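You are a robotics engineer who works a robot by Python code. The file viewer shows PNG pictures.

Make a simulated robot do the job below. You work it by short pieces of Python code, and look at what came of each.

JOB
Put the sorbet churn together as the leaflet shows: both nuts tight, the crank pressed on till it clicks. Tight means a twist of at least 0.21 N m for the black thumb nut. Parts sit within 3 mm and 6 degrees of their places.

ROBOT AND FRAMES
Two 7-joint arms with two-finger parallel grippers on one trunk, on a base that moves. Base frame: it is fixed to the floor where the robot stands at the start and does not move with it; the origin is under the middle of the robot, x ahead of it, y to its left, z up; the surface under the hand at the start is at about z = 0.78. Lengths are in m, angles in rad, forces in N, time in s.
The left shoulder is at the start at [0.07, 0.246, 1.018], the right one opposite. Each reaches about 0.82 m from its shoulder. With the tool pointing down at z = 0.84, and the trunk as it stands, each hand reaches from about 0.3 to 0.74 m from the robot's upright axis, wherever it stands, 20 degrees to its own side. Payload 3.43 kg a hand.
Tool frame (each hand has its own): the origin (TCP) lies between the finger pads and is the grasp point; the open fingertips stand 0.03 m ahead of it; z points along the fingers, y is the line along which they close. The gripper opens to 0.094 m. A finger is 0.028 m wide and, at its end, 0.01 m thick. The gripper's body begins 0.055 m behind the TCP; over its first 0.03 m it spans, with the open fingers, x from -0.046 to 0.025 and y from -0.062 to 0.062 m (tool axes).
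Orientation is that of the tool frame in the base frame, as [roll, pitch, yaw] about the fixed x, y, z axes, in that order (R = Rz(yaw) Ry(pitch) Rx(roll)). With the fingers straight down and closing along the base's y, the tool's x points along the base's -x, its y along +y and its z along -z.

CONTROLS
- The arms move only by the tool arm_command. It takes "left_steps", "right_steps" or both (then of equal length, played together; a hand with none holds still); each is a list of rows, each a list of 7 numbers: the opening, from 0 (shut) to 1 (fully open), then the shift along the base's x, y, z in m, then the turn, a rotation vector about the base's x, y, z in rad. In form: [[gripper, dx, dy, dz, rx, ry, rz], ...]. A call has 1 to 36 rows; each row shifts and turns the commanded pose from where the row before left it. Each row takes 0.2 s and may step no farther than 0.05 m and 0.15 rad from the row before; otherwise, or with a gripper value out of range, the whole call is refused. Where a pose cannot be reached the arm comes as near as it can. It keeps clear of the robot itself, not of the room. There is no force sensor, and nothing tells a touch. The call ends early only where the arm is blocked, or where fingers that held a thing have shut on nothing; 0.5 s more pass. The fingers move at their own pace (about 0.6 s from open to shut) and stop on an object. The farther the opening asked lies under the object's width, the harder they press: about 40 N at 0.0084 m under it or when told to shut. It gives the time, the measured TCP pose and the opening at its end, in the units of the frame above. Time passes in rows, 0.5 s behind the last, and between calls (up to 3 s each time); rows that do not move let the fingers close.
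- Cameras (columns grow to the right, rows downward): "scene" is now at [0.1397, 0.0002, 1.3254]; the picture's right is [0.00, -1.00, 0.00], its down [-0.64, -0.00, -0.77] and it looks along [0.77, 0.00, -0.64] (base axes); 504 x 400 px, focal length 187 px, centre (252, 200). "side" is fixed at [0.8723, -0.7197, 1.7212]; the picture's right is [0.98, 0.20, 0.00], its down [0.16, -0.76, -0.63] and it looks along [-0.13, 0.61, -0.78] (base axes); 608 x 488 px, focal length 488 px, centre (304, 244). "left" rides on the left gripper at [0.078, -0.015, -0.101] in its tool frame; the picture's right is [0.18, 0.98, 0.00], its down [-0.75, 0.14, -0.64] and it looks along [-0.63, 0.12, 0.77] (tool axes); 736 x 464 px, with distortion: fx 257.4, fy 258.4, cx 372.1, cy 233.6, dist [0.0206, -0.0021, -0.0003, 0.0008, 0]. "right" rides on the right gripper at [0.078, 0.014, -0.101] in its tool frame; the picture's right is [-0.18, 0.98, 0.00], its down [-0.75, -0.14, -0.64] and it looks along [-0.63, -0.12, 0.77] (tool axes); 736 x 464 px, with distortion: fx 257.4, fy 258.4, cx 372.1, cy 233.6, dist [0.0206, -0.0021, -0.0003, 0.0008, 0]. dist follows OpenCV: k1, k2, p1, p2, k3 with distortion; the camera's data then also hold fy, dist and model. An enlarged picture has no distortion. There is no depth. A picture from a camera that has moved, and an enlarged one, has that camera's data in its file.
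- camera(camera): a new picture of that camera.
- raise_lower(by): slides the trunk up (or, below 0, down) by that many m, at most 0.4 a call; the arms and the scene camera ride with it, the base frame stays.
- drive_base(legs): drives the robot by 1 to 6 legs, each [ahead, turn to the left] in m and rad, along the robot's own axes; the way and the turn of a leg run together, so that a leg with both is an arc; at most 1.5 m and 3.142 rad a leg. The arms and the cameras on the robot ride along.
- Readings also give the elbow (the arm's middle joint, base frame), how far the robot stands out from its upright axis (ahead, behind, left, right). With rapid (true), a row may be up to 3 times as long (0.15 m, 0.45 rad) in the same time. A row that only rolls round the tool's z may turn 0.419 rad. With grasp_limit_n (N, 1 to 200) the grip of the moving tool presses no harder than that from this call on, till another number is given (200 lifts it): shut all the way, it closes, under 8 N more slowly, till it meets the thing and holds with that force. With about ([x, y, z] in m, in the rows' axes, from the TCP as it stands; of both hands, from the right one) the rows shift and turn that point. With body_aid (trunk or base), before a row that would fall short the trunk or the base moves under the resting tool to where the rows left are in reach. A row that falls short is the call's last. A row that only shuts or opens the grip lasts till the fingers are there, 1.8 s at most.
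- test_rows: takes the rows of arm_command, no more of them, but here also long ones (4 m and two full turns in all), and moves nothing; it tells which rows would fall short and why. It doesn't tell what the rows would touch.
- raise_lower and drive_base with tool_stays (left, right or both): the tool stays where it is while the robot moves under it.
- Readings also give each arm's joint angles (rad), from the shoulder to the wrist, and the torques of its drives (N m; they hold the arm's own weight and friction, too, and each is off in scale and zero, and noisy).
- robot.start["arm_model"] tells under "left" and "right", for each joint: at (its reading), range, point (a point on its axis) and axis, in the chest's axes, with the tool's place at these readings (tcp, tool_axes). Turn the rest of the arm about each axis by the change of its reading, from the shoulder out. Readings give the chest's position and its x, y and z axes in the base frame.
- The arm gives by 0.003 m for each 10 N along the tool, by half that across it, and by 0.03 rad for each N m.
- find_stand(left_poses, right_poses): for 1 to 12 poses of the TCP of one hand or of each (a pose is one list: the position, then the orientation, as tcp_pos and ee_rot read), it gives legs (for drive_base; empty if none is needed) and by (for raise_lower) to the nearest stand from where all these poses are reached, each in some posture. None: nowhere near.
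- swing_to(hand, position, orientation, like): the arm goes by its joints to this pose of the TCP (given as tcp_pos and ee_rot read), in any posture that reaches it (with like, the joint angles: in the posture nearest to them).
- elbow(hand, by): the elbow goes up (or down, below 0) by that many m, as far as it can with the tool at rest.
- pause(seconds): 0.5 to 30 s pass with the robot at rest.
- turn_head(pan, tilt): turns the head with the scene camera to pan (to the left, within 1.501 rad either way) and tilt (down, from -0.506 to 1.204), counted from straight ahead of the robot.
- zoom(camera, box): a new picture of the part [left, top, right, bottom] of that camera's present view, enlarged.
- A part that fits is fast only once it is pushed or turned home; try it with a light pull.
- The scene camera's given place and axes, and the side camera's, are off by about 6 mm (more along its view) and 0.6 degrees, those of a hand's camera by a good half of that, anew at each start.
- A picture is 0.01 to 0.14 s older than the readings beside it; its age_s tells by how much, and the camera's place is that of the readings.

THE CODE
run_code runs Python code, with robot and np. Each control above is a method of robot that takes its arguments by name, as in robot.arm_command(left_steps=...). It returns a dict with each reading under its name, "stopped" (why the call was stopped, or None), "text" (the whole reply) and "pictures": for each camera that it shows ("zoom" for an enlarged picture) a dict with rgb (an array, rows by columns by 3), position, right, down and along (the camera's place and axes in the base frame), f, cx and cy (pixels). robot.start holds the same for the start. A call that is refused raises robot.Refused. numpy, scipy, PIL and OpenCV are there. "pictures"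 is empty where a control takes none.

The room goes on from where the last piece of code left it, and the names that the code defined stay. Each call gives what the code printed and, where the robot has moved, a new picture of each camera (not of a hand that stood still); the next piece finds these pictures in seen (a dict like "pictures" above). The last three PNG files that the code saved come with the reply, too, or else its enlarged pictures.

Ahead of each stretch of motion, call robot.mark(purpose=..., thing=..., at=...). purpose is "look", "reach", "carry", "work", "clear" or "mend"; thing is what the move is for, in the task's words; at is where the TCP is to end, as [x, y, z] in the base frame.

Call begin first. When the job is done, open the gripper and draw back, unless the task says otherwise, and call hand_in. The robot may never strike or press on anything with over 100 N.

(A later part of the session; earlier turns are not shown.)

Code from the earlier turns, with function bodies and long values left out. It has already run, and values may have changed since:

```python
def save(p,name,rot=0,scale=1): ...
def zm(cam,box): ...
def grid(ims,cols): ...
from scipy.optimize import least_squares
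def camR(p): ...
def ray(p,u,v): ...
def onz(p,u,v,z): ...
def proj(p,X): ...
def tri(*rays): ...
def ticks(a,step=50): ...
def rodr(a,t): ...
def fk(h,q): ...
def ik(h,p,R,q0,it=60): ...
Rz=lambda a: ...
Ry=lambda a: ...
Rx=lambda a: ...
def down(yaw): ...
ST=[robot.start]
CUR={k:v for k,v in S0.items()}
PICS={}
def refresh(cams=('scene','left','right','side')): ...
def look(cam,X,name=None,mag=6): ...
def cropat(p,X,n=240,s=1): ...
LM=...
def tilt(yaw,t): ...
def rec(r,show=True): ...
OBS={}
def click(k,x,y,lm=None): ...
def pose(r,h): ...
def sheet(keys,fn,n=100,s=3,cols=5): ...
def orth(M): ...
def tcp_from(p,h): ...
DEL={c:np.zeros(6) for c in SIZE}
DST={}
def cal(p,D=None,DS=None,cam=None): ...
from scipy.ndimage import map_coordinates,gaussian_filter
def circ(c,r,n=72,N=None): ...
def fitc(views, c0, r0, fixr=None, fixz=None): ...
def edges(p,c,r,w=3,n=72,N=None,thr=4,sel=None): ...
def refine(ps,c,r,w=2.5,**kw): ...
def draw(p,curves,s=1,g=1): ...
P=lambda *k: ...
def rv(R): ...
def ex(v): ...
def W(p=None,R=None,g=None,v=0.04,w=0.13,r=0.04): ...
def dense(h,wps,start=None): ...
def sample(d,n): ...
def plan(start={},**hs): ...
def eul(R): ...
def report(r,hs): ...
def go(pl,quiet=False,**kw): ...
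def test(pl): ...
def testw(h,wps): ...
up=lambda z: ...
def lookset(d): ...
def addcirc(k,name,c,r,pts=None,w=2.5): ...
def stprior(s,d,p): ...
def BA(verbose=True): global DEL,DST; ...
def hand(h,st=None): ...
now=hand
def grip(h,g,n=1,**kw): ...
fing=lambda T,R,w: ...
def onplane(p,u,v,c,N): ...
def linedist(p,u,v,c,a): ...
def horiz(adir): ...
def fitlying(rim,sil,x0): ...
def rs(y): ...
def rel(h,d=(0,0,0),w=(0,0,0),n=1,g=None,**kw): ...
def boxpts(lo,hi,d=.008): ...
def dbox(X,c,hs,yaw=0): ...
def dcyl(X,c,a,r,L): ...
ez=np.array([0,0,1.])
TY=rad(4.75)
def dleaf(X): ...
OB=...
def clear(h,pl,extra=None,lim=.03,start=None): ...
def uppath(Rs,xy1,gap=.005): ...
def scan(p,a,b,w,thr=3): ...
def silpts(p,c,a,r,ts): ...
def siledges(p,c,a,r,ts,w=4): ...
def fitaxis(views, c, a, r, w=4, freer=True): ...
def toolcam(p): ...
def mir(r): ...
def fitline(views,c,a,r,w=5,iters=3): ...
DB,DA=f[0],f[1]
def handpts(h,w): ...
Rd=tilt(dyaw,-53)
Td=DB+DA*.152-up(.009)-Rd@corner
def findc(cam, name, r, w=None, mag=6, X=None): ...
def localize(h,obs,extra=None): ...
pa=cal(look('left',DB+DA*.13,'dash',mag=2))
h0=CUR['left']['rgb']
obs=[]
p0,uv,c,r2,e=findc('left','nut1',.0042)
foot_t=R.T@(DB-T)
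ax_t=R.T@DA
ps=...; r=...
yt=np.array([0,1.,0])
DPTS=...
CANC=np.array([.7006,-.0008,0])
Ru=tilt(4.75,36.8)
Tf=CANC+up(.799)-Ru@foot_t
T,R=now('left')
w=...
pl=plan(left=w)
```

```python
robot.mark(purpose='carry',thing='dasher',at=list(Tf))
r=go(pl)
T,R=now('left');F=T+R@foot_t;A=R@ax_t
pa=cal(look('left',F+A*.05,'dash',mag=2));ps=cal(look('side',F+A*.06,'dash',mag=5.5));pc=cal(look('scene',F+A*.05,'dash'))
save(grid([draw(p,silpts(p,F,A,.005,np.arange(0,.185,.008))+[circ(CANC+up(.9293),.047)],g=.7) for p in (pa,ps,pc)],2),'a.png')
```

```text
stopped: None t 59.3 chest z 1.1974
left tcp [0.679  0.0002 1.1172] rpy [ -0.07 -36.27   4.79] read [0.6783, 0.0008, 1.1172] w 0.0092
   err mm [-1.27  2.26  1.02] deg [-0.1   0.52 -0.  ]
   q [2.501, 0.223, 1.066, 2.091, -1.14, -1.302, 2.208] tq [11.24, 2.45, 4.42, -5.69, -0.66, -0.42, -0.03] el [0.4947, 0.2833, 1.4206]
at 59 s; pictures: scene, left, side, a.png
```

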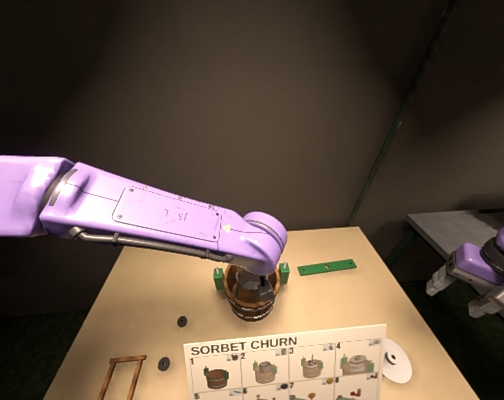

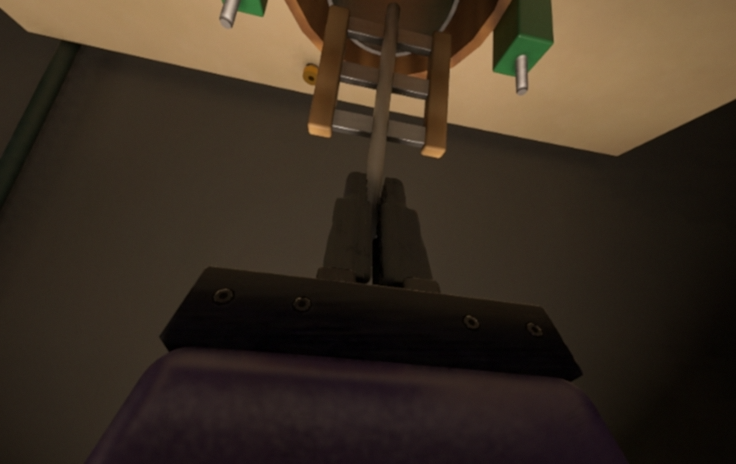

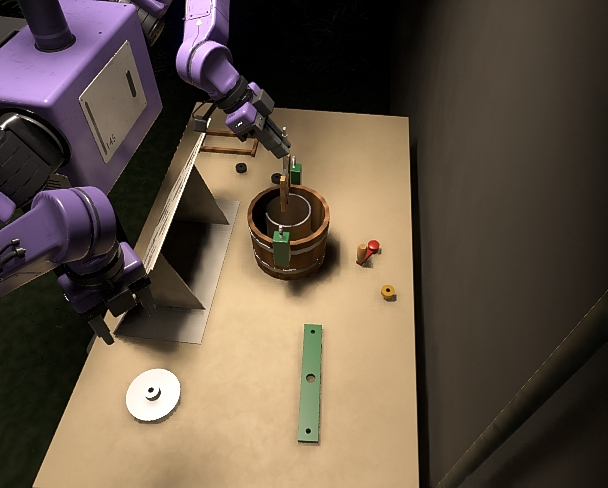

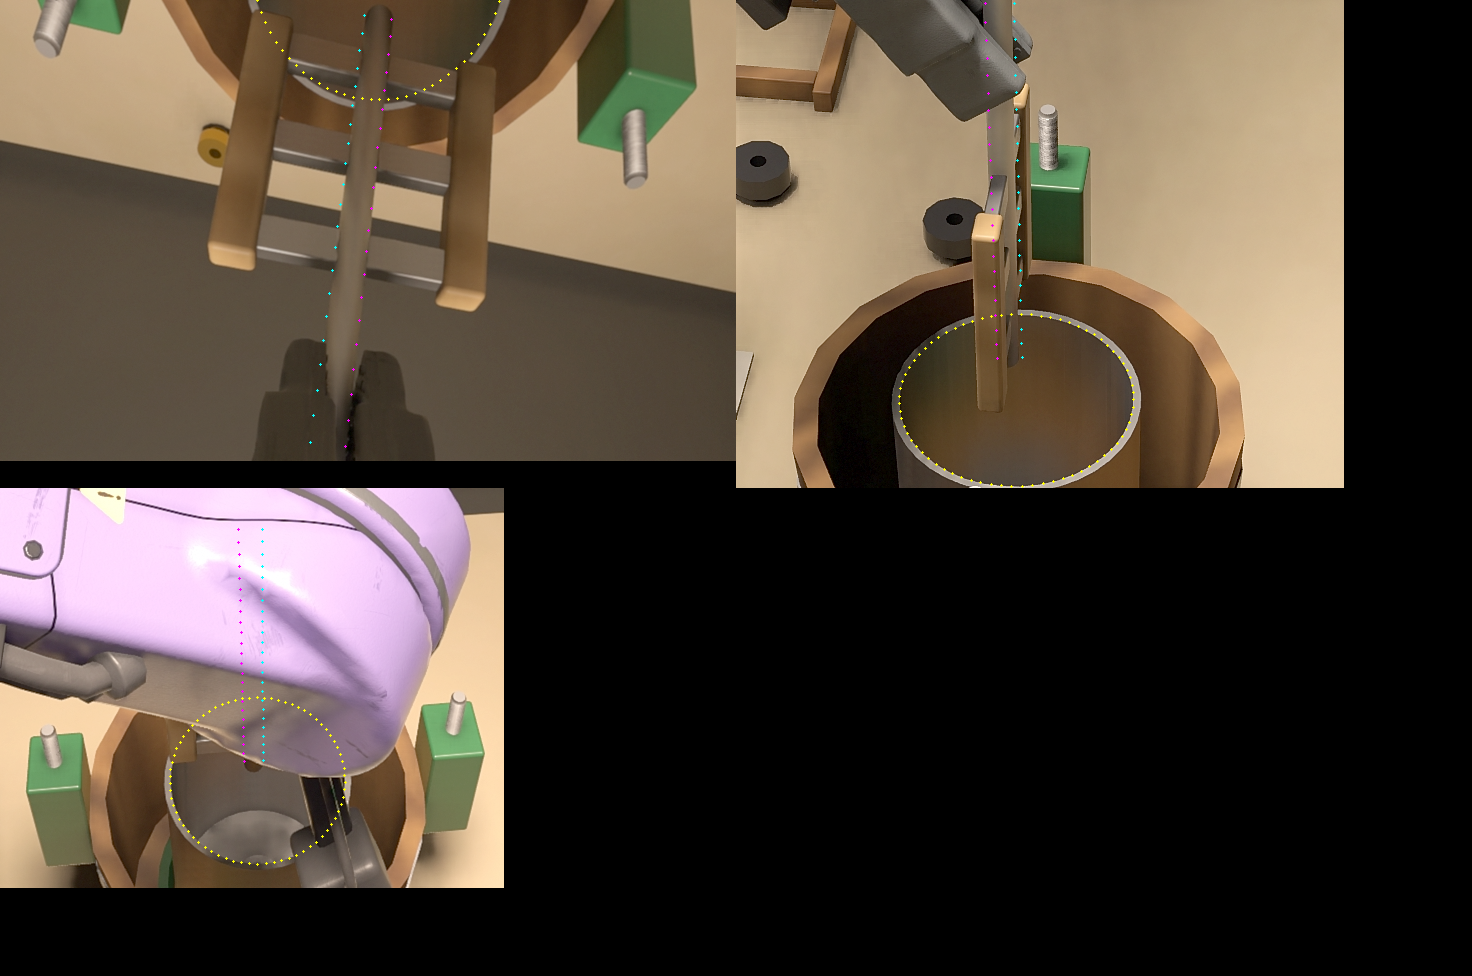

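```python
def loc(h,names,keep=True):
    RAD=dict(studL=.0029,studR=.0029,nut1=.0042,nut2=.0042,bush=.0053,brM=.009,brF=.005,brN=.005,lid=.0056)
    obs=[];ims=[]
    for n_ in names:
        p0,uv,c,r2,e=findc(h,n_,RAD[n_]);print(n_,((c-LM[n_])*1e3).round(2),round(r2*1e3,2),round(e,3));obs.append((p0,uv,LM[n_]))
        q=cal(p0);ims.append(cropat(dict(q,rgb=draw(q,[circ(c,r2,16)],g=.7)),c,160,2)[0])
    localize(h,obs); return ims
ims=loc('left',['studL','studR','bush']);save(grid(ims,3),'b.png')
T,R=now('left');F=T+R@foot_t;A=R@ax_t;print('pred',F,A)
pa=cal(look('left',F+A*.06,'dash',mag=2.4));ps=cal(look('side',F+A*.11,'dash',mag=5))
f=fitline([(pa,np.arange(.004,.13,.002),1.5),(ps,np.r_[np.arange(.003,.012,.002),np.arange(.112,.135,.002),np.arange(.165,.183,.002)],1)],F,A,.005,w=4);print(f)
F,A=f[:2]
save(grid([ticks(draw(p,silpts(p,F,A,.005,np.arange(0,.185,.008))+[circ(F+A*.2,.0035,12)],g=.7)) for p in (pa,ps)],2),'a.png',scale=1.3)
```

```text
studL [2.19 2.02 0.  ] 3.04 0.013
studR [ 2.3  -0.19  0.  ] 3.03 0.006
bush [2.92 0.64 0.  ] 5.29 0.004
localized left [ 0.6783 -0.0003  1.1157] [ -0.11 -36.21   4.79] shift [-0.7  -0.51 -1.48] res [-0.3 -0.6  0.4 -0.2 -0.3 -0.2]
pred [0.6969 0.0005 0.9483] [0.0083 0.0028 1.    ]
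(array([0.6965, 0.001 , 0.9483]), array([0.01  , 0.0032, 0.9999]), np.float64(0.004926484876457785), 0.09896203798376606, [113, 38])
at 59 s; pictures: b.png, a.png
```

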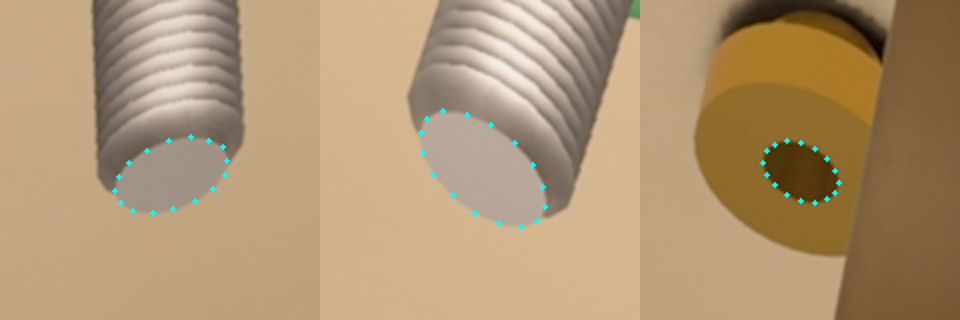

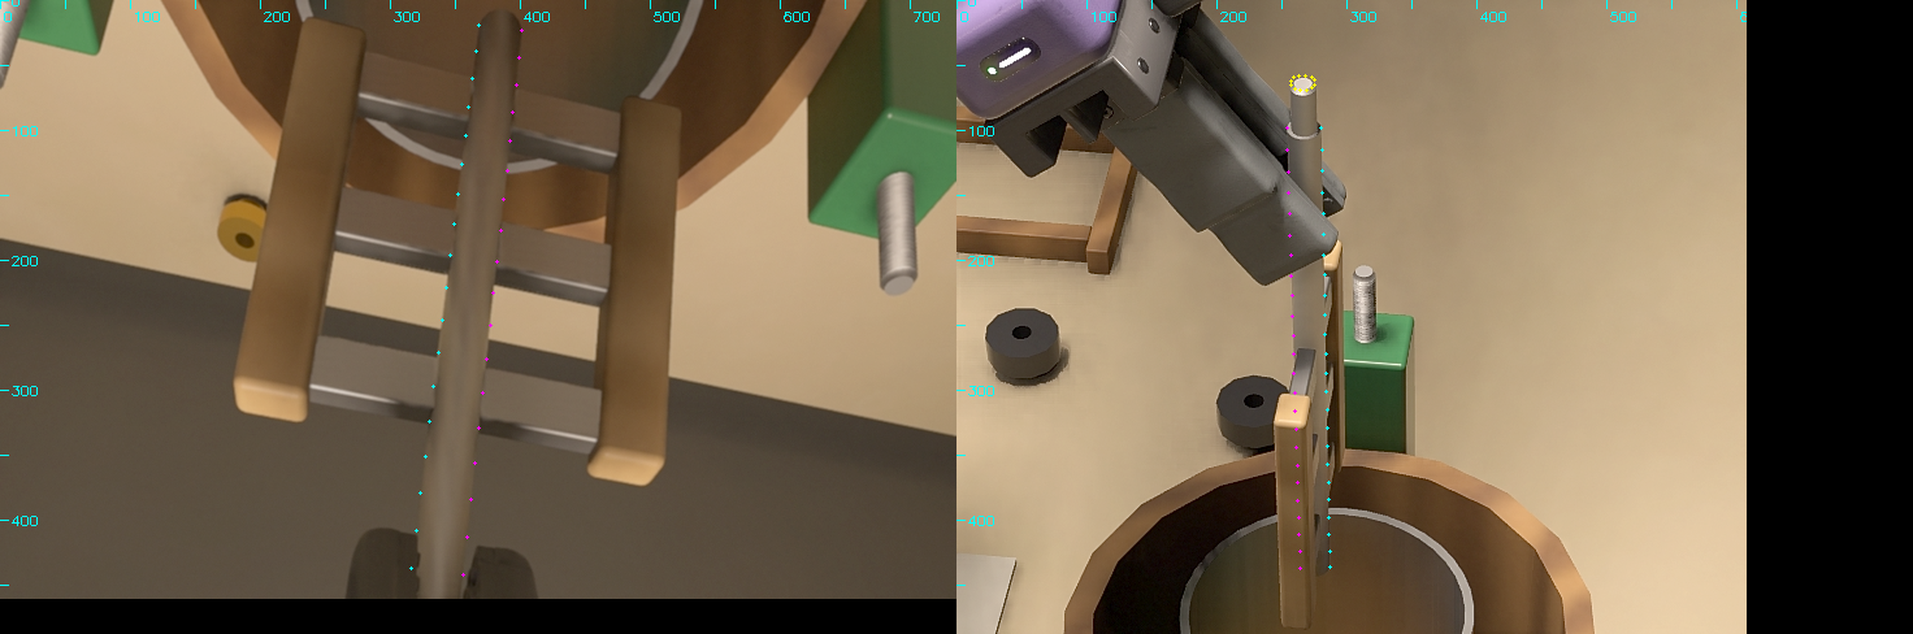

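```python
for uv in [(235,385),(665,460),(303,22),(680,110)]:
    X=onplane(pa,uv[0]/1.3,uv[1]/1.3,F-Rz(TY)[:,0]*.004,np.cross(R[:,1],A)); print((X-F)@R[:,1],(X-F)@A)
foot_t=R.T@(F-T);ax_t=R.T@A
Ru=ex(np.cross(A,ez))@R; Tf=CANC+up(.799)-Ru@foot_t; print(Tf,eul(Ru))
pl=plan(left=[W(Tf+up(.132),Ru,v=.012,r=.004),W(Tf+up(.105),v=.015,r=.01),W(Tf+up(.02),v=.028)]);test(pl);clear('left',pl,lim=.05)
robot.mark(purpose='carry',thing='dasher',at=list(Tf))
r=go(pl)
ims=loc('left',['studL','studR']);save(grid(ims,3),'b.png')
T,R=now('left');F=T+R@foot_t;A=R@ax_t;print('pred',F,A)
pa=cal(look('left',F+A*.08,'dash',mag=2));ps=cal(look('side',F+A*.13,'dash',mag=5))
save(grid([ticks(draw(p,silpts(p,F,A,.005,np.arange(0,.185,.008))+[circ(F+A*.2,.0035,12)],g=.7)) for p in (pa,ps)],2),'a.png')
```

```text
-0.042421695690670336 0.10691613708522582
0.04272805557320876 0.10561556919960668
-0.042880579720704554 0.017274160543706944
0.04242061407964596 0.01613208111468389
[ 0.6808 -0.0027  0.9662] [  0.06 -36.8    4.68]
8 rows: every row is in reach
clear: {('cam', 'leaf'): (0.0221, 6), ('fing', 'tub'): (0.0357, 7)}
stopped: None t 61.4 chest z 1.1971
left tcp [ 0.6822 -0.0032  0.9879] rpy [ -0.03 -37.2    4.72] read [0.6822, -0.003, 0.9872] w 0.0092
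   err mm [ 1.42 -0.52  1.76] deg [-0.04 -0.4  -0.02]
   q [2.276, 0.024, 0.89, 2.087, -1.538, -1.178, 2.519] tq [12.43, 2.51, 4.62, -3.63, -0.47, -0.58, -0.1] el [0.5447, 0.2275, 1.3715]
studL [-8.63 -8.51  0.  ] 2.73 0.194
studR [-11.21   7.28   0.  ] 3.06 0.124
localized left [ 0.6813 -0.0043  0.9903] [ -0.07 -37.23   4.73] shift [-0.86 -1.09  2.32] res [ 0.4  0.2 -1.1  1. ]
pred [ 0.7024 -0.0026  0.8232] [-0.0077  0.0012  1.    ]
at 61 s; pictures: scene, left, side, b.png, a.png
```

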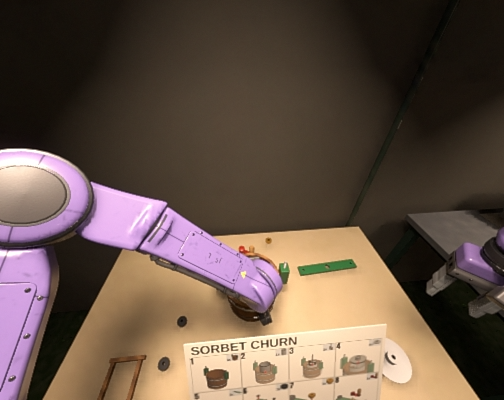

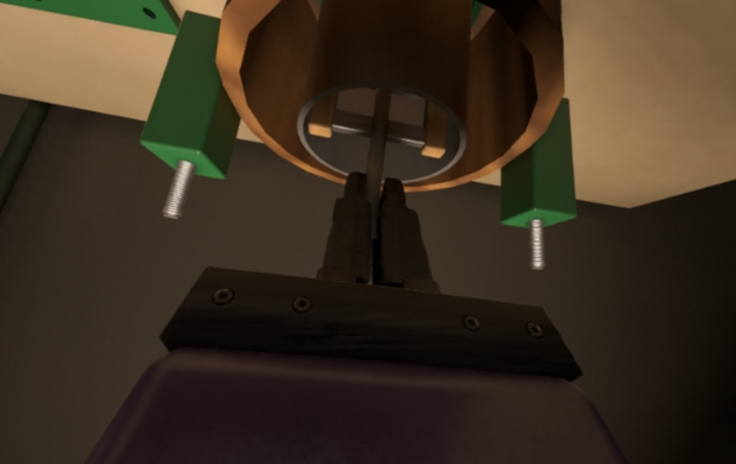

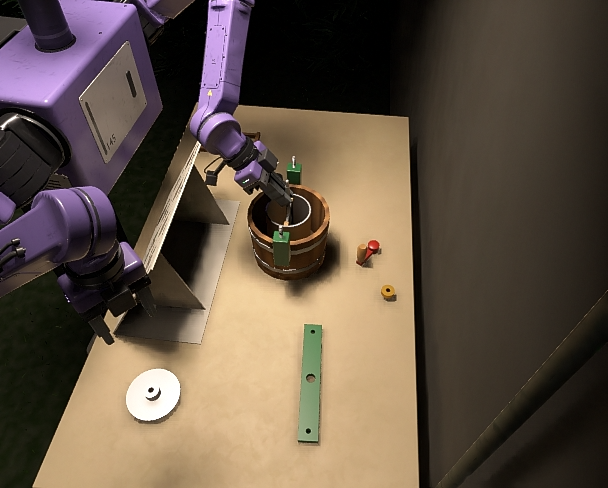

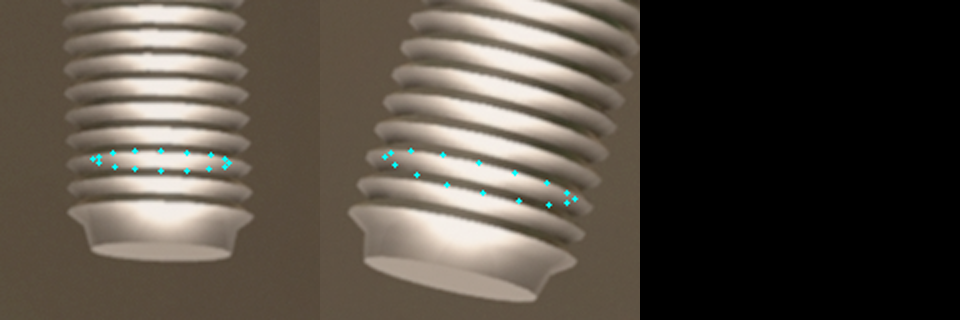

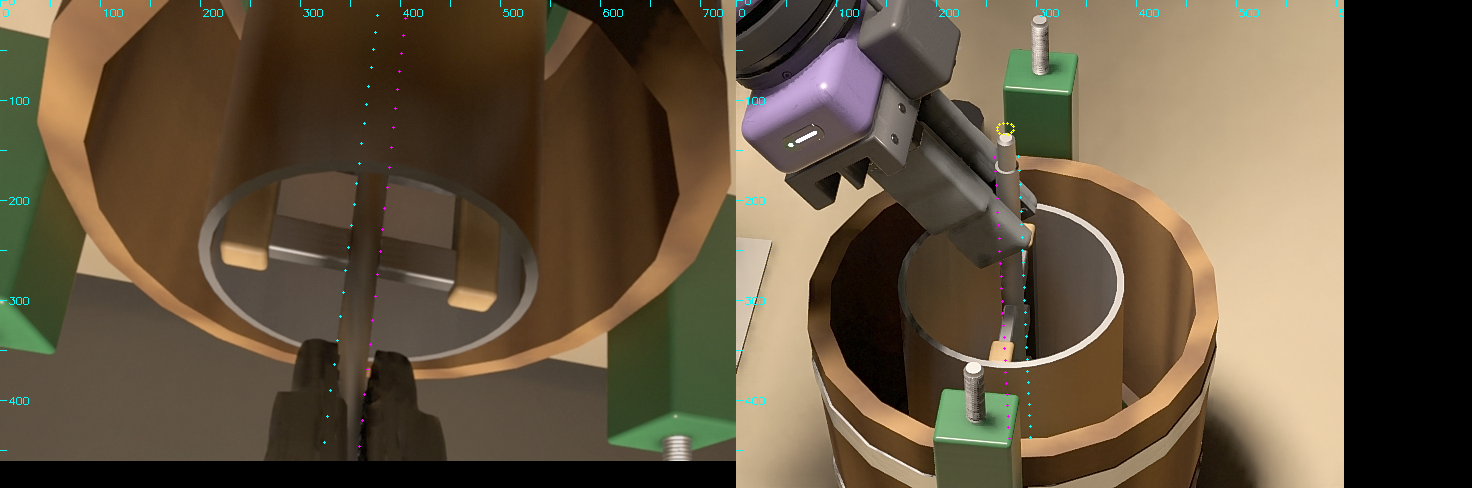

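```python
st=len(ST)-1; obs=[]
for n_,d in [('studL',(0,45.5)),('studR',(-15,50.5))]:
    p0=PICS[(st,'left',n_)]; obs.append((p0,proj(cal(p0),LM[n_])[0]+d,LM[n_]))
localize('left',obs)
T,R=now('left');F=T+R@foot_t;A=R@ax_t;print('pred',F,A)
print('top in side',proj(ps,F+A*.2),'seen',(1005.5-736,137.5))
Ru=ex(np.cross(A,ez)*.7)@R; Tf=CANC+up(.799)-Ru@foot_t; print(Tf,eul(Ru))
```

```text
localized left [ 0.6813 -0.0042  0.9858] [ -0.06 -37.16   4.73] shift [-0.06  0.1  -4.45] res [ 0.2 -1.  -0.5 -0.5]
pred [ 0.7022 -0.0025  0.8188] [-0.0065  0.0012  1.    ]
top in side [[269.9585 136.6443]] seen (269.5, 137.5)
[ 0.6804 -0.0026  0.9661] [  0.02 -36.91   4.67]
at 61 s; pictures: none, as the robot has not moved
```

```python
robot.mark(purpose='carry',thing='dasher',at=list(Tf))
r=go(plan(left=[W(Tf+up(.011),Ru,v=.007,r=.002),W(Tf-up(.0003),v=.006)]))
T,R=now('left');F=T+R@foot_t;A=R@ax_t;print('pred',F,A)
ps=cal(look('side',F+A*.16,'dash',mag=6));pa=cal(look('left',F+A*.10,'dash',mag=2))
p0,uv,c,r2,e=findc('side','dtop',.0027,X=F+A*.2);print(c,r2,e, onplane(cal(p0),*uv,F,np.array([0,1.,0])))
save(grid([ticks(draw(p,silpts(p,F,A,.005,np.arange(0,.185,.008))+[circ(F+A*.2,.0035,12)],g=.7)) for p in (pa,ps)],2),'a.png')
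```

```text
stopped: None t 62.7 chest z 1.1975
left tcp [ 0.6813 -0.0023  0.9686] rpy [ -0.07 -37.24   4.71] read [0.6816, -0.0028, 0.9684] w 0.0092
   err mm [0.87 0.35 2.74] deg [-0.05 -0.34 -0.03]
   q [2.241, -0.005, 0.857, 2.077, -1.592, -1.162, 2.562] tq [10.88, 1.53, 3.71, -2.81, -0.39, -0.38, 0.0] el [0.5505, 0.2233, 1.3627]
pred [ 0.7025 -0.0006  0.8016] [-0.0078  0.0012  1.    ]
[ 0.7005 -0.0025  1.0016] 0.0025700698622007903 0.008873981463228785 [ 0.7    -0.0006  0.9996]
at 63 s; pictures: scene, left, side, a.png
```

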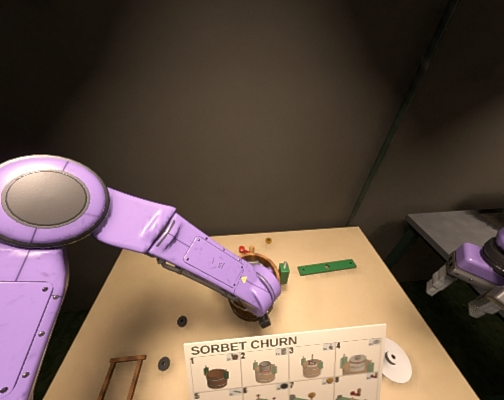

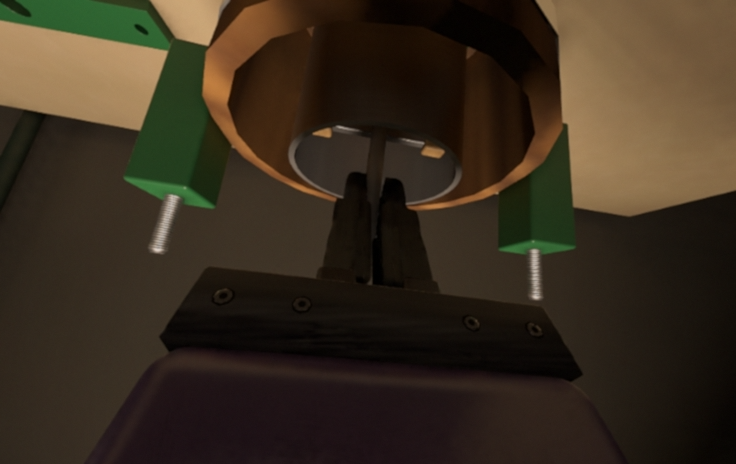

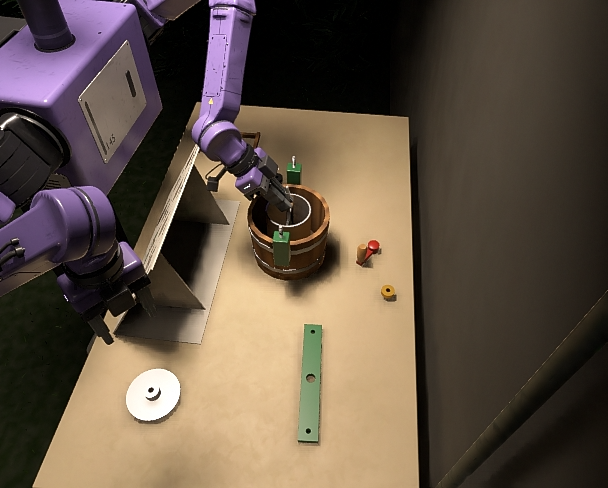

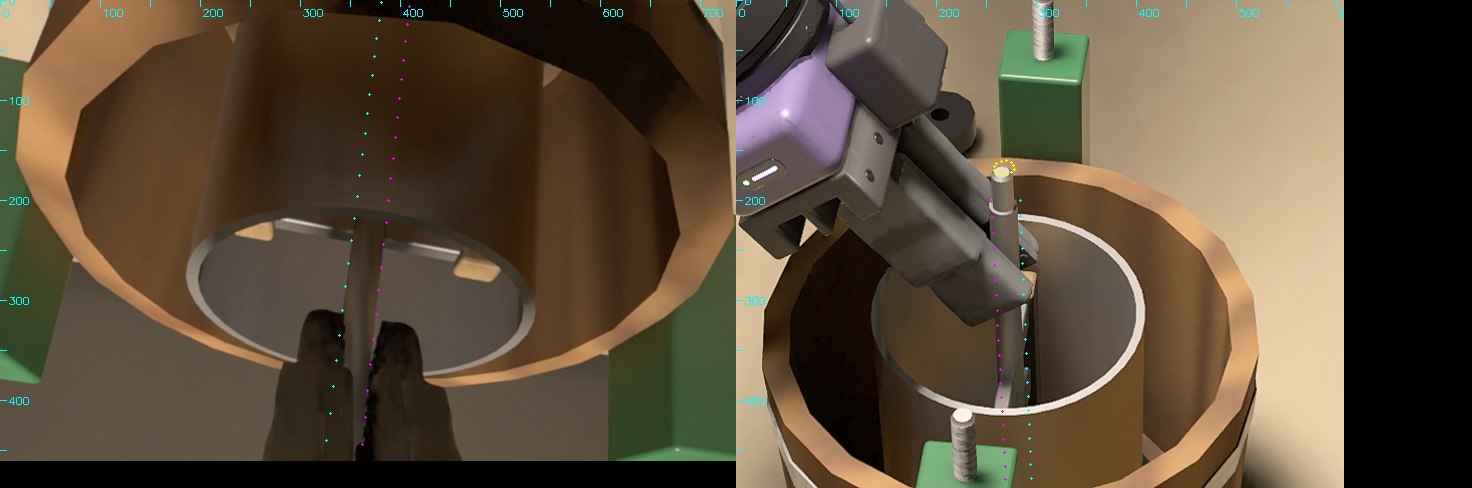

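```python
robot.mark(purpose='clear',thing='dasher',at=list(Tf+up(.1)))
r=go({'left_steps':[[.13,0,0,0,0,0,0],[.4,0,0,0,0,0,0]]})
LM['dtop']=np.array([.7003,-.0006,.9996])
p0,uv,c,r2,e=findc('side','dtop',.0026);print(c,r2,e)
save(ticks(p0),'a.png')
```

```text
stopped: None t 63.5 chest z 1.1974
left tcp [ 0.6817 -0.0016  0.9673] rpy [  0.05 -37.23   4.63] read [0.6817, -0.0012, 0.9677] w 0.0378
   err mm [1.31 1.08 1.49] deg [ 0.05 -0.32 -0.03]
   q [2.241, -0.007, 0.855, 2.077, -1.593, -1.161, 2.564] tq [10.97, 1.54, 4.1, -3.59, -0.35, -0.42, -0.04] el [0.5505, 0.2233, 1.3627]
[ 0.7052 -0.0036  0.9996] 0.002482242396532684 0.29387214345790563
at 64 s; pictures: scene, left, side, a.png
```

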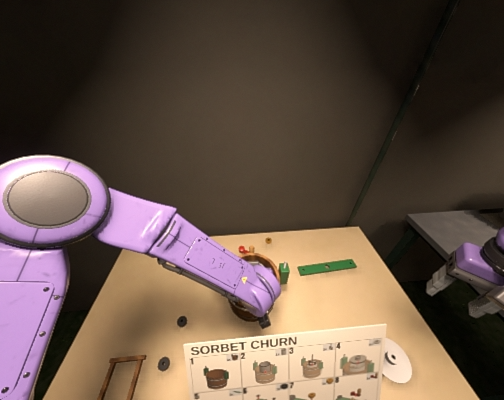

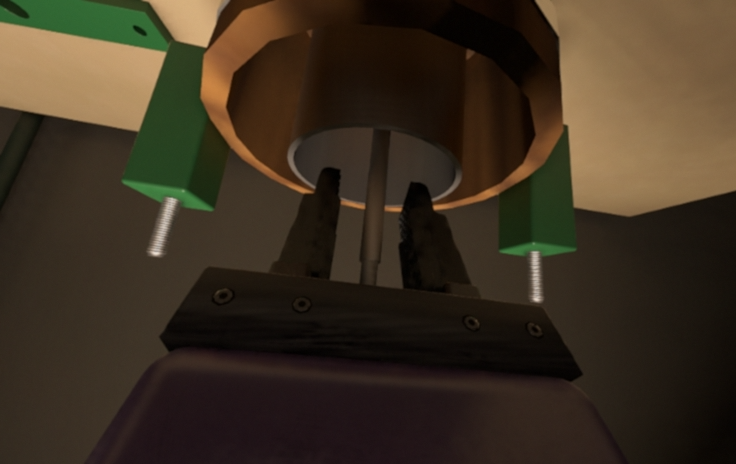

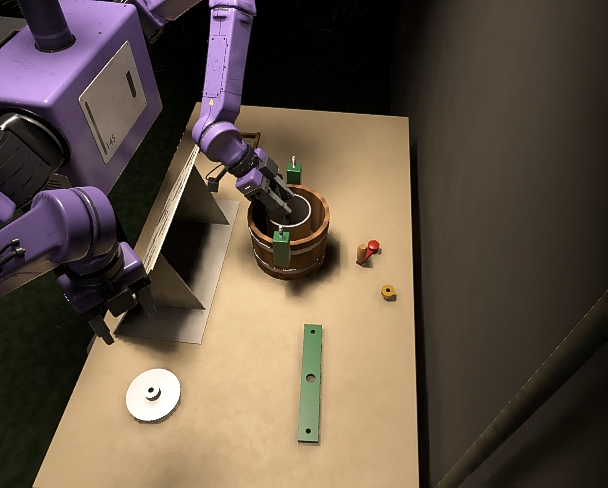

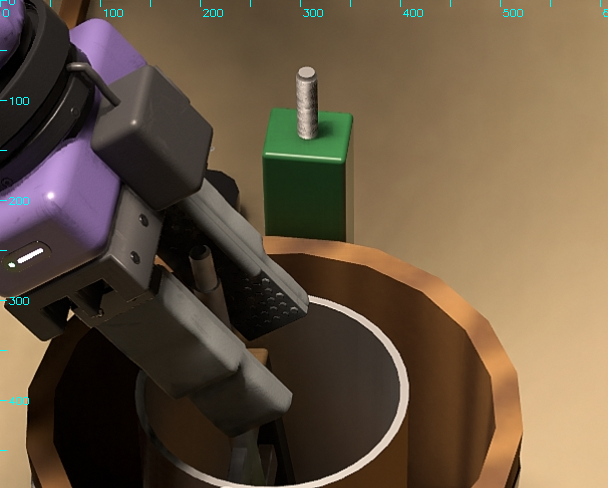

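```python
pls=[P(2,'right','lidall'),P(0,'side','lid'),P(2,'scene','lid'),P(1,'right','lid')]
print('disk',refine(pls,LM['lid']-up(.016),.05,w=4)); print('hub',refine(pls,LM['lid'],.015,w=3)); print('hole',refine(pls,LM['lid'],.0056,w=3))
T,R=now('left'); Rl=down(-38)
Tl=np.r_[LM['lid'][:2],LM['lid'][2]-.0135+.0293]
pl=plan(left=[W(T+[.004,0,.1],g=.4,r=.05),W([.66,.2,1.07],tilt(-5,15),r=.06),W([.62,.235,.97],down(-15),g=.6)],right=[W(Tl+up(.12),Rl,r=.05),W(Tl+up(.04))])
test(pl);clear('left',pl);clear('right',pl,lim=.05)
```

```text
disk (array([ 0.5157, -0.4058,  0.7911]), np.float64(0.051716585112927815), 0.08793020940555535)
hub (array([ 0.5158, -0.4057,  0.8086]), np.float64(0.015001595186239), 0.04407168552585019)
hole (array([ 0.5158, -0.4057,  0.8087]), np.float64(0.005655001881990419), 0.05915111229180424)
12 rows: every row is in reach
clear: {('fing', 'tub'): (0.0235, 0), ('cam', 'leaf'): (0.0247, 1)}
clear: {('cam', 'leaf'): (0.04, 11)}
at 64 s; pictures: scene, side
```

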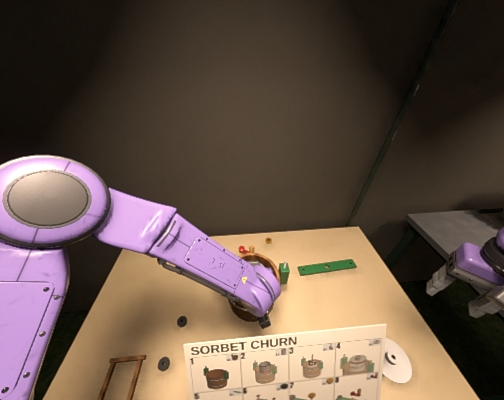

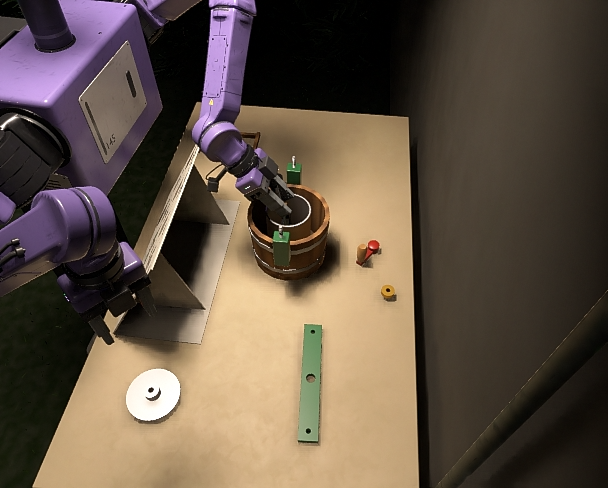

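```python
OB['shaft']=lambda X:dcyl(X,CANC+up(.799),np.array([-.155,-.012,.988]),.005,.2)
Tl=np.r_[LM['lid'][:2],LM['lid'][2]-.0145+.0293]
pl=plan(left=[W(T+[.004,0,.12],g=.4,r=.045),W([.66,.2,1.07],tilt(-5,15),r=.06),W([.62,.235,.97],down(-15),g=.6)],right=[W(Tl+up(.12),Rl,r=.05),W(Tl+up(.04))])
clear('left',pl)
robot.mark(purpose='reach',thing='lid',at=list(Tl))
r=go(pl)
ims=loc('right',['lid'])
A=np.array([-.155,-.012,.988]);F=CANC+up(.799)
ims+=loc('left',['studL','studR','nut2']);save(grid(ims,4),'b.png')
pa=cal(look('left',F+A*.16,'dash',mag=4));ps=cal(look('side',F+A*.14,'dash'));pc=cal(look('scene',F+A*.14,'dash'));pr=look('right',LM['lid'],'lidall',mag=2.5)
save(grid([ticks(draw(p,silpts(p,F,A,.005,np.arange(0,.185,.008))+[circ(F+A*.2,.0035,12)],g=.7)) for p in (pa,ps,pc)]+[pr['rgb']],2),'a.png')
```

```text
clear: {('fing', 'tub'): (0.0238, 0), ('fing', 'shaft'): (0.0131, 0), ('body', 'shaft'): (0.0276, 0), ('cam', 'leaf'): (0.0248, 1)}
stopped: None t 66.9 chest z 1.1979
left tcp [0.6195 0.2323 0.971 ] rpy [  0.18   0.35 -15.11] read [0.6196, 0.2326, 0.9705] w 0.0571
   err mm [-0.52 -2.74  0.99] deg [ 0.27  0.29 -0.11]
   q [2.314, 1.063, 0.654, 2.304, -1.07, -1.395, 1.199] tq [9.75, -3.74, 5.57, -0.94, -0.01, -0.07, 0.0] el [0.4457, 0.4897, 1.2879]
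right tcp [ 0.5149 -0.4055  0.863 ] rpy [ -0.09  -0.05 -38.07] read [0.5147, -0.4053, 0.863] w 0.0578
   err mm [-0.83  0.23 -0.54] deg [-0.11  0.02 -0.07]
   q [1.943, 2.059, 0.754, 2.358, 0.607, 1.634, -2.552] tq [2.05, -3.17, 7.15, 2.8, 0.04, 0.08, -0.02] el [0.2038, -0.5133, 1.1373]
lid [ 0.06 -0.23  0.  ] 5.71 0.003
localized right [ 0.5149 -0.4053  0.8629] [ -0.09  -0.05 -38.07] shift [-0.02  0.16 -0.08] res [ 0.1 -0.1]
studL [51.38 21.79  0.  ] 57.39 0.0
studR [-6.82  5.58  0.  ] 2.9 0.0
nut2 [ 0.15 -0.45  0.  ] 4.24 0.037
localized left [0.612  0.2102 0.9723] [  1.94  -0.11 -12.34] shift [ -7.5  -22.04   1.33] res [-117.9 -101.6   23.1   50.3   77.9   17.1]
at 67 s; pictures: scene, right, left, side, b.png, a.png
```

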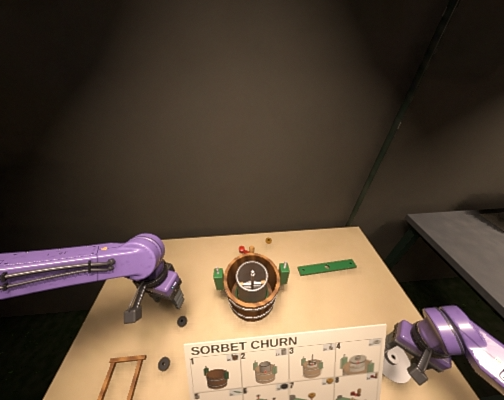

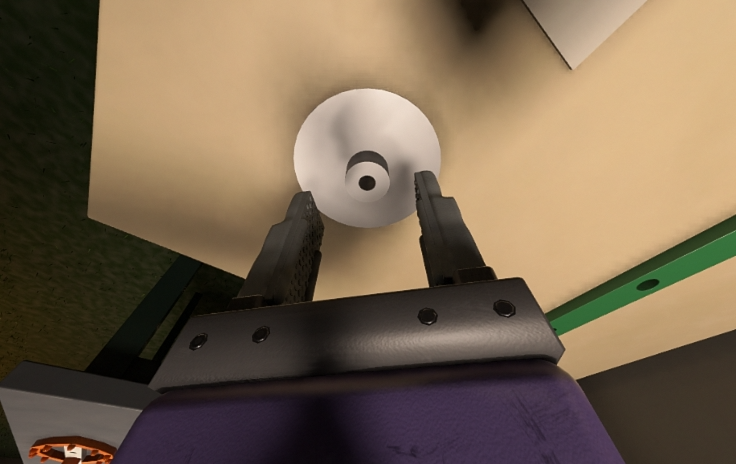

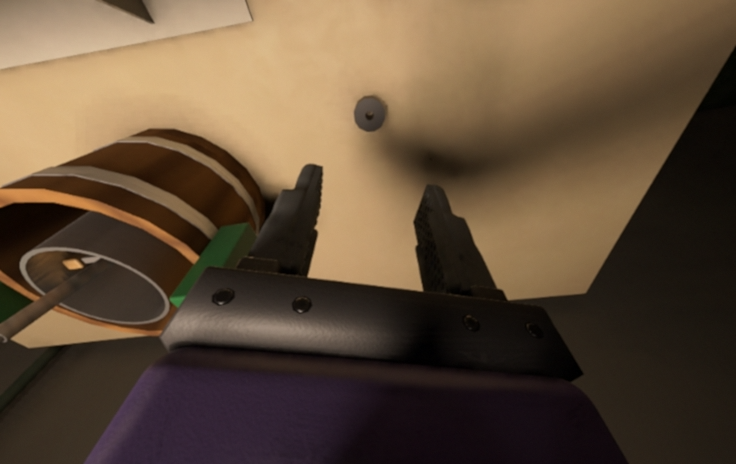

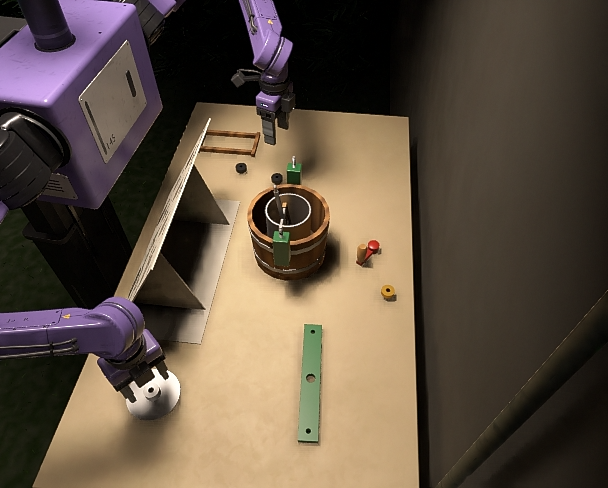

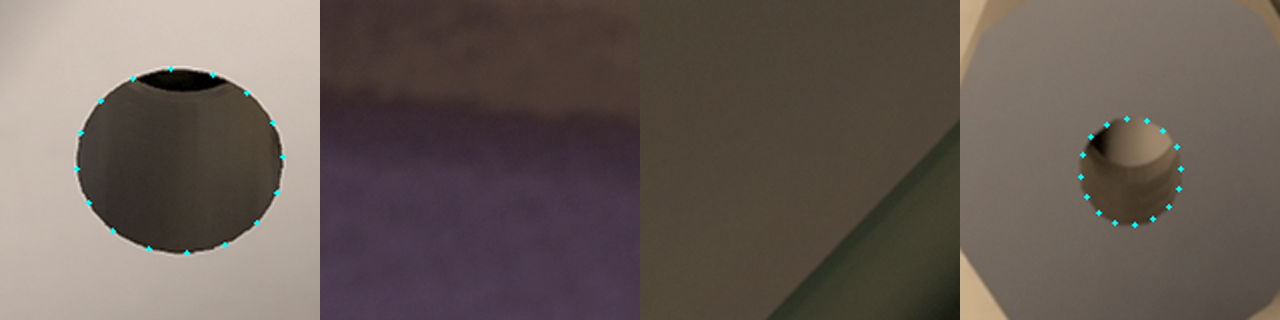

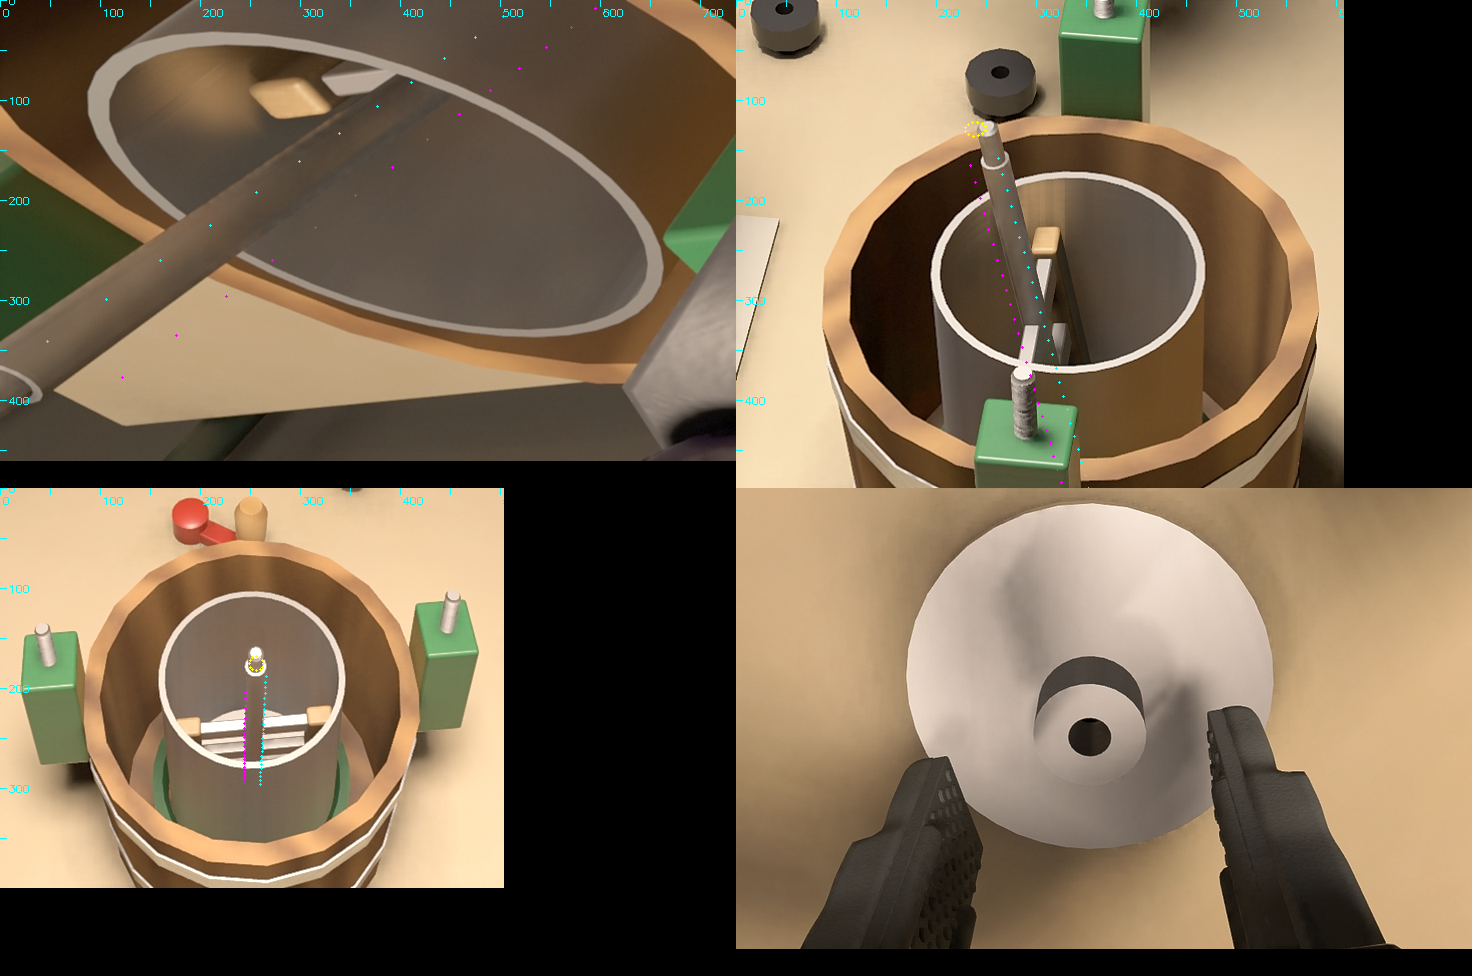

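```python
st=len(ST)-1;DST.pop((st,'left'));loc('left',['nut2'])
top,e=tri(ray(ps,251.5,127),ray(pc,255.5,165));print(top,e)
A=top-F;print(np.linalg.norm(A));A/=np.linalg.norm(A)
pa=P(st,'left','dash')
f=fitline([(pa,np.arange(.115,.18,.002),2),(ps,np.arange(.112,.183,.002),.8),(pc,np.arange(.03,.183,.003),.8)],F,A,.005,w=4);print(f,f[0]+f[1]*.2)
SH=(top.copy(),A.copy())
robot.mark(purpose='reach',thing='lid',at=list(Tl))
r=go(plan(right=[W(Tl,Rl,g=.45,v=.02)]))
loc('right',['lid'])
T,R=now('right')
if np.linalg.norm(T-Tl)<.0025:
    r=grip('right',0)
    save(look('right',LM['lid'],'lidall',mag=2.2),'a.png')
```

```text
nut2 [ 0.14 -0.87  0.  ] 4.25 0.038
localized left [0.6194 0.2326 0.9709] [  0.2    0.36 -15.11] shift [-0.11  0.35 -0.04] res [ 0.2 -0.1]
[ 0.674  -0.0029  0.9983] [0.0001, 0.0001]
0.20107942621185665
(array([ 0.7009, -0.0015,  0.799 ]), array([-0.1375, -0.0059,  0.9905]), np.float64(0.00496800981032393), 0.20805495886474418, [52, 59, 64]) [ 0.6734 -0.0026  0.9971]
stopped: None t 67.8 chest z 1.1992
right tcp [ 0.5163 -0.4055  0.8235] rpy [ -0.08  -0.01 -38.12] read [0.5156, -0.4053, 0.8231] w 0.0427
   err mm [ 0.57  0.2  -0.02] deg [-0.06  0.04 -0.12]
   q [2.016, 2.014, 0.571, 2.274, 0.585, 1.506, -2.478] tq [2.01, -3.23, 7.2, 3.54, -0.15, 0.06, -0.08] el [0.2176, -0.5156, 1.1287]
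lid [ 0.03 -0.21  0.  ] 5.7 0.022
localized right [ 0.5163 -0.4054  0.8234] [ -0.07  -0.01 -38.12] shift [ 0.    0.13 -0.07] res [ 0.1 -0.1]
stopped: None t 68.8 chest z 1.1991
right tcp [ 0.5159 -0.4056  0.8239] rpy [ -0.07   0.   -38.1 ] read [0.5152, -0.4054, 0.8235] w 0.0292
   err mm [0.12 0.12 0.37] deg [-0.05  0.04 -0.1 ]
   q [2.012, 2.018, 0.576, 2.278, 0.585, 1.508, -2.482] tq [2.02, -3.08, 7.55, 3.68, -0.07, 0.17, -0.07] el [0.2177, -0.514, 1.1298]
at 69 s; pictures: scene, right, side, a.png
```

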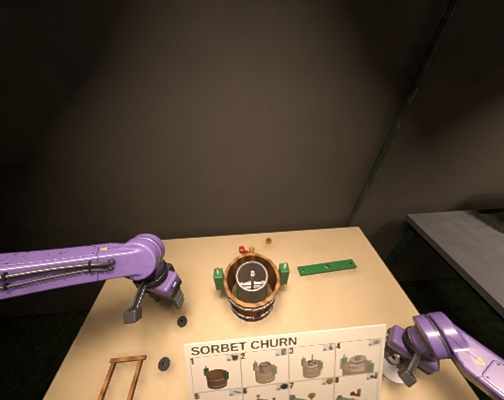

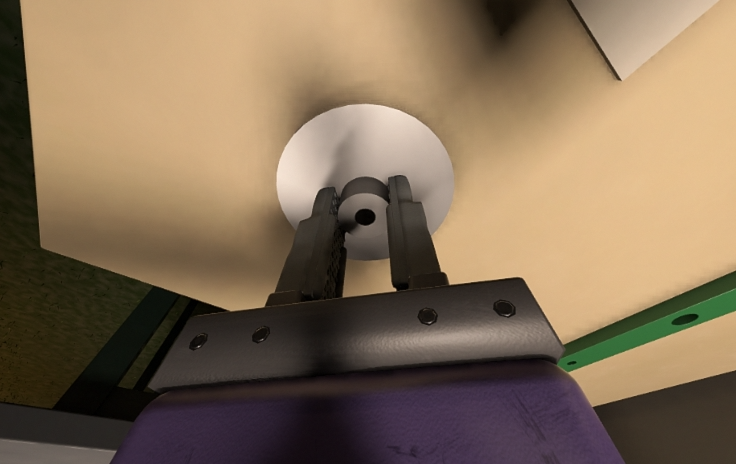

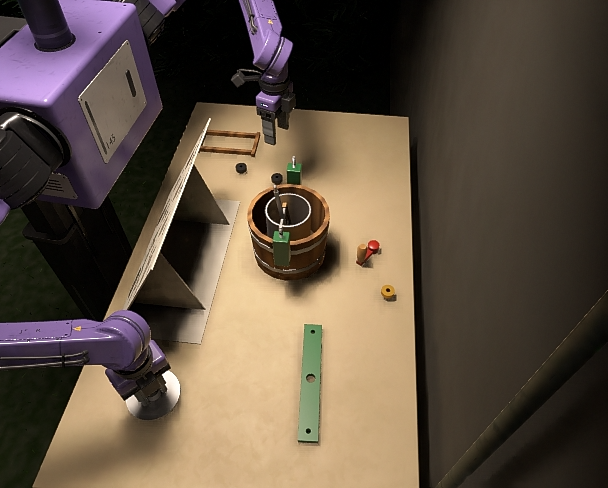

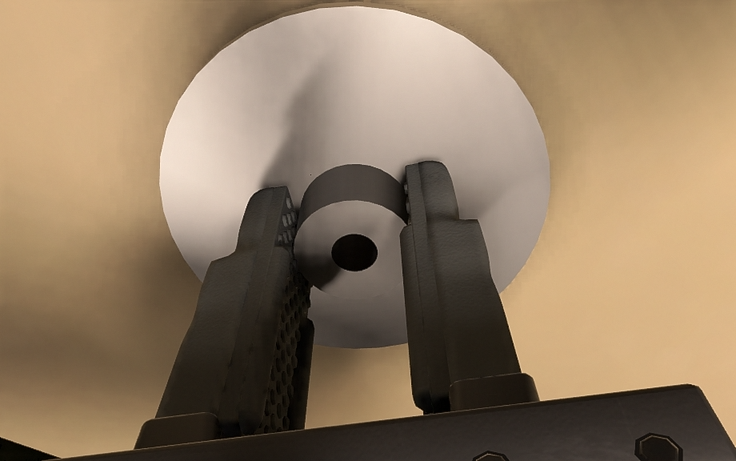

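```python
def fit3(p,circles,c,N,w=4,fixN=False):
    # coaxial circles: (offset along N, radius)
    for it in range(3):
        E=[(t,r_,edges(p,c+N*t,r_,w*.7**it,N=N)) for t,r_ in circles]
        e1=np.cross(N,[1.,0,0]);e1/=np.linalg.norm(e1);e2=np.cross(N,e1)
        def un(x):
            n=N+e1*x[3]+e2*x[4];return c+x[:3],n/np.linalg.norm(n)
        def res(x):
            cc,n=un(x);return np.array([np.linalg.norm(onplane(p,u,v,cc+n*t,n)-cc-n*t)-r_ for t,r_,pts in E for u,v in pts]+list(x[3:]*(10 if fixN else .003)))*1e3
        s=least_squares(res,np.zeros(5),x_scale=[1e-3]*3+[1e-2]*2,loss='cauchy',f_scale=.15);c,N=un(s.x)
    return c,N,float(np.median(np.abs(s.fun))),[len(e[2]) for e in E]
def lidinhand():
    T,R=now('right');p=toolcam(look('right',T+R@[0,0,.03],'lidall',mag=2.6))
    return fit3(p,[(0,.00566),(0,.015),(-.0175,.0517)],np.array([0,0,.0152]),-ez)
f=lidinhand();print(f);lid_t,lidN=f[:2]
LIDP=np.vstack([circ(lid_t+[0,0,z],r_,36) for z,r_ in[(.0175,.052),(.029,.046)]])
top,A=np.array([.6738,-.0028,.998]),np.array([-.136,-.009,.9907]);A/=np.linalg.norm(A)
def align(a,b):
    v=np.cross(a,b);s=np.linalg.norm(v);return ex(v/s*np.arctan2(s,a@b)) if s>1e-9 else np.eye(3)
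Rp=align(Rl@lidN,A)@Rl
Tp=top+A*(.013+.029)-Rp@lid_t
T,R=now('right')
pl=plan(right=[W(T+up(.04),r=.03),W([.68,-.34,1.07],r=.08),W(Tp+A*.03+[.01,-.03,0],Rp,r=.025),W(Tp,v=.02)]);test(pl);clear('right',pl,extra=LIDP,lim=.04)
```

```text
(array([ 0.0001, -0.0002,  0.0147]), array([-0.0059, -0.0028, -1.    ]), 0.0463666877668612, [72, 45, 53])
19 rows: every row is in reach
clear: {('fing', 'table'): (0.0207, 0), ('cam', 'leaf'): (0.014, 4), ('held', 'table'): (0.0069, 0), ('held', 'shaft'): (0.0365, 16), ('fing', 'shaft'): (0.0275, 18)}
at 69 s; pictures: scene, side, 436_zoom.png
```

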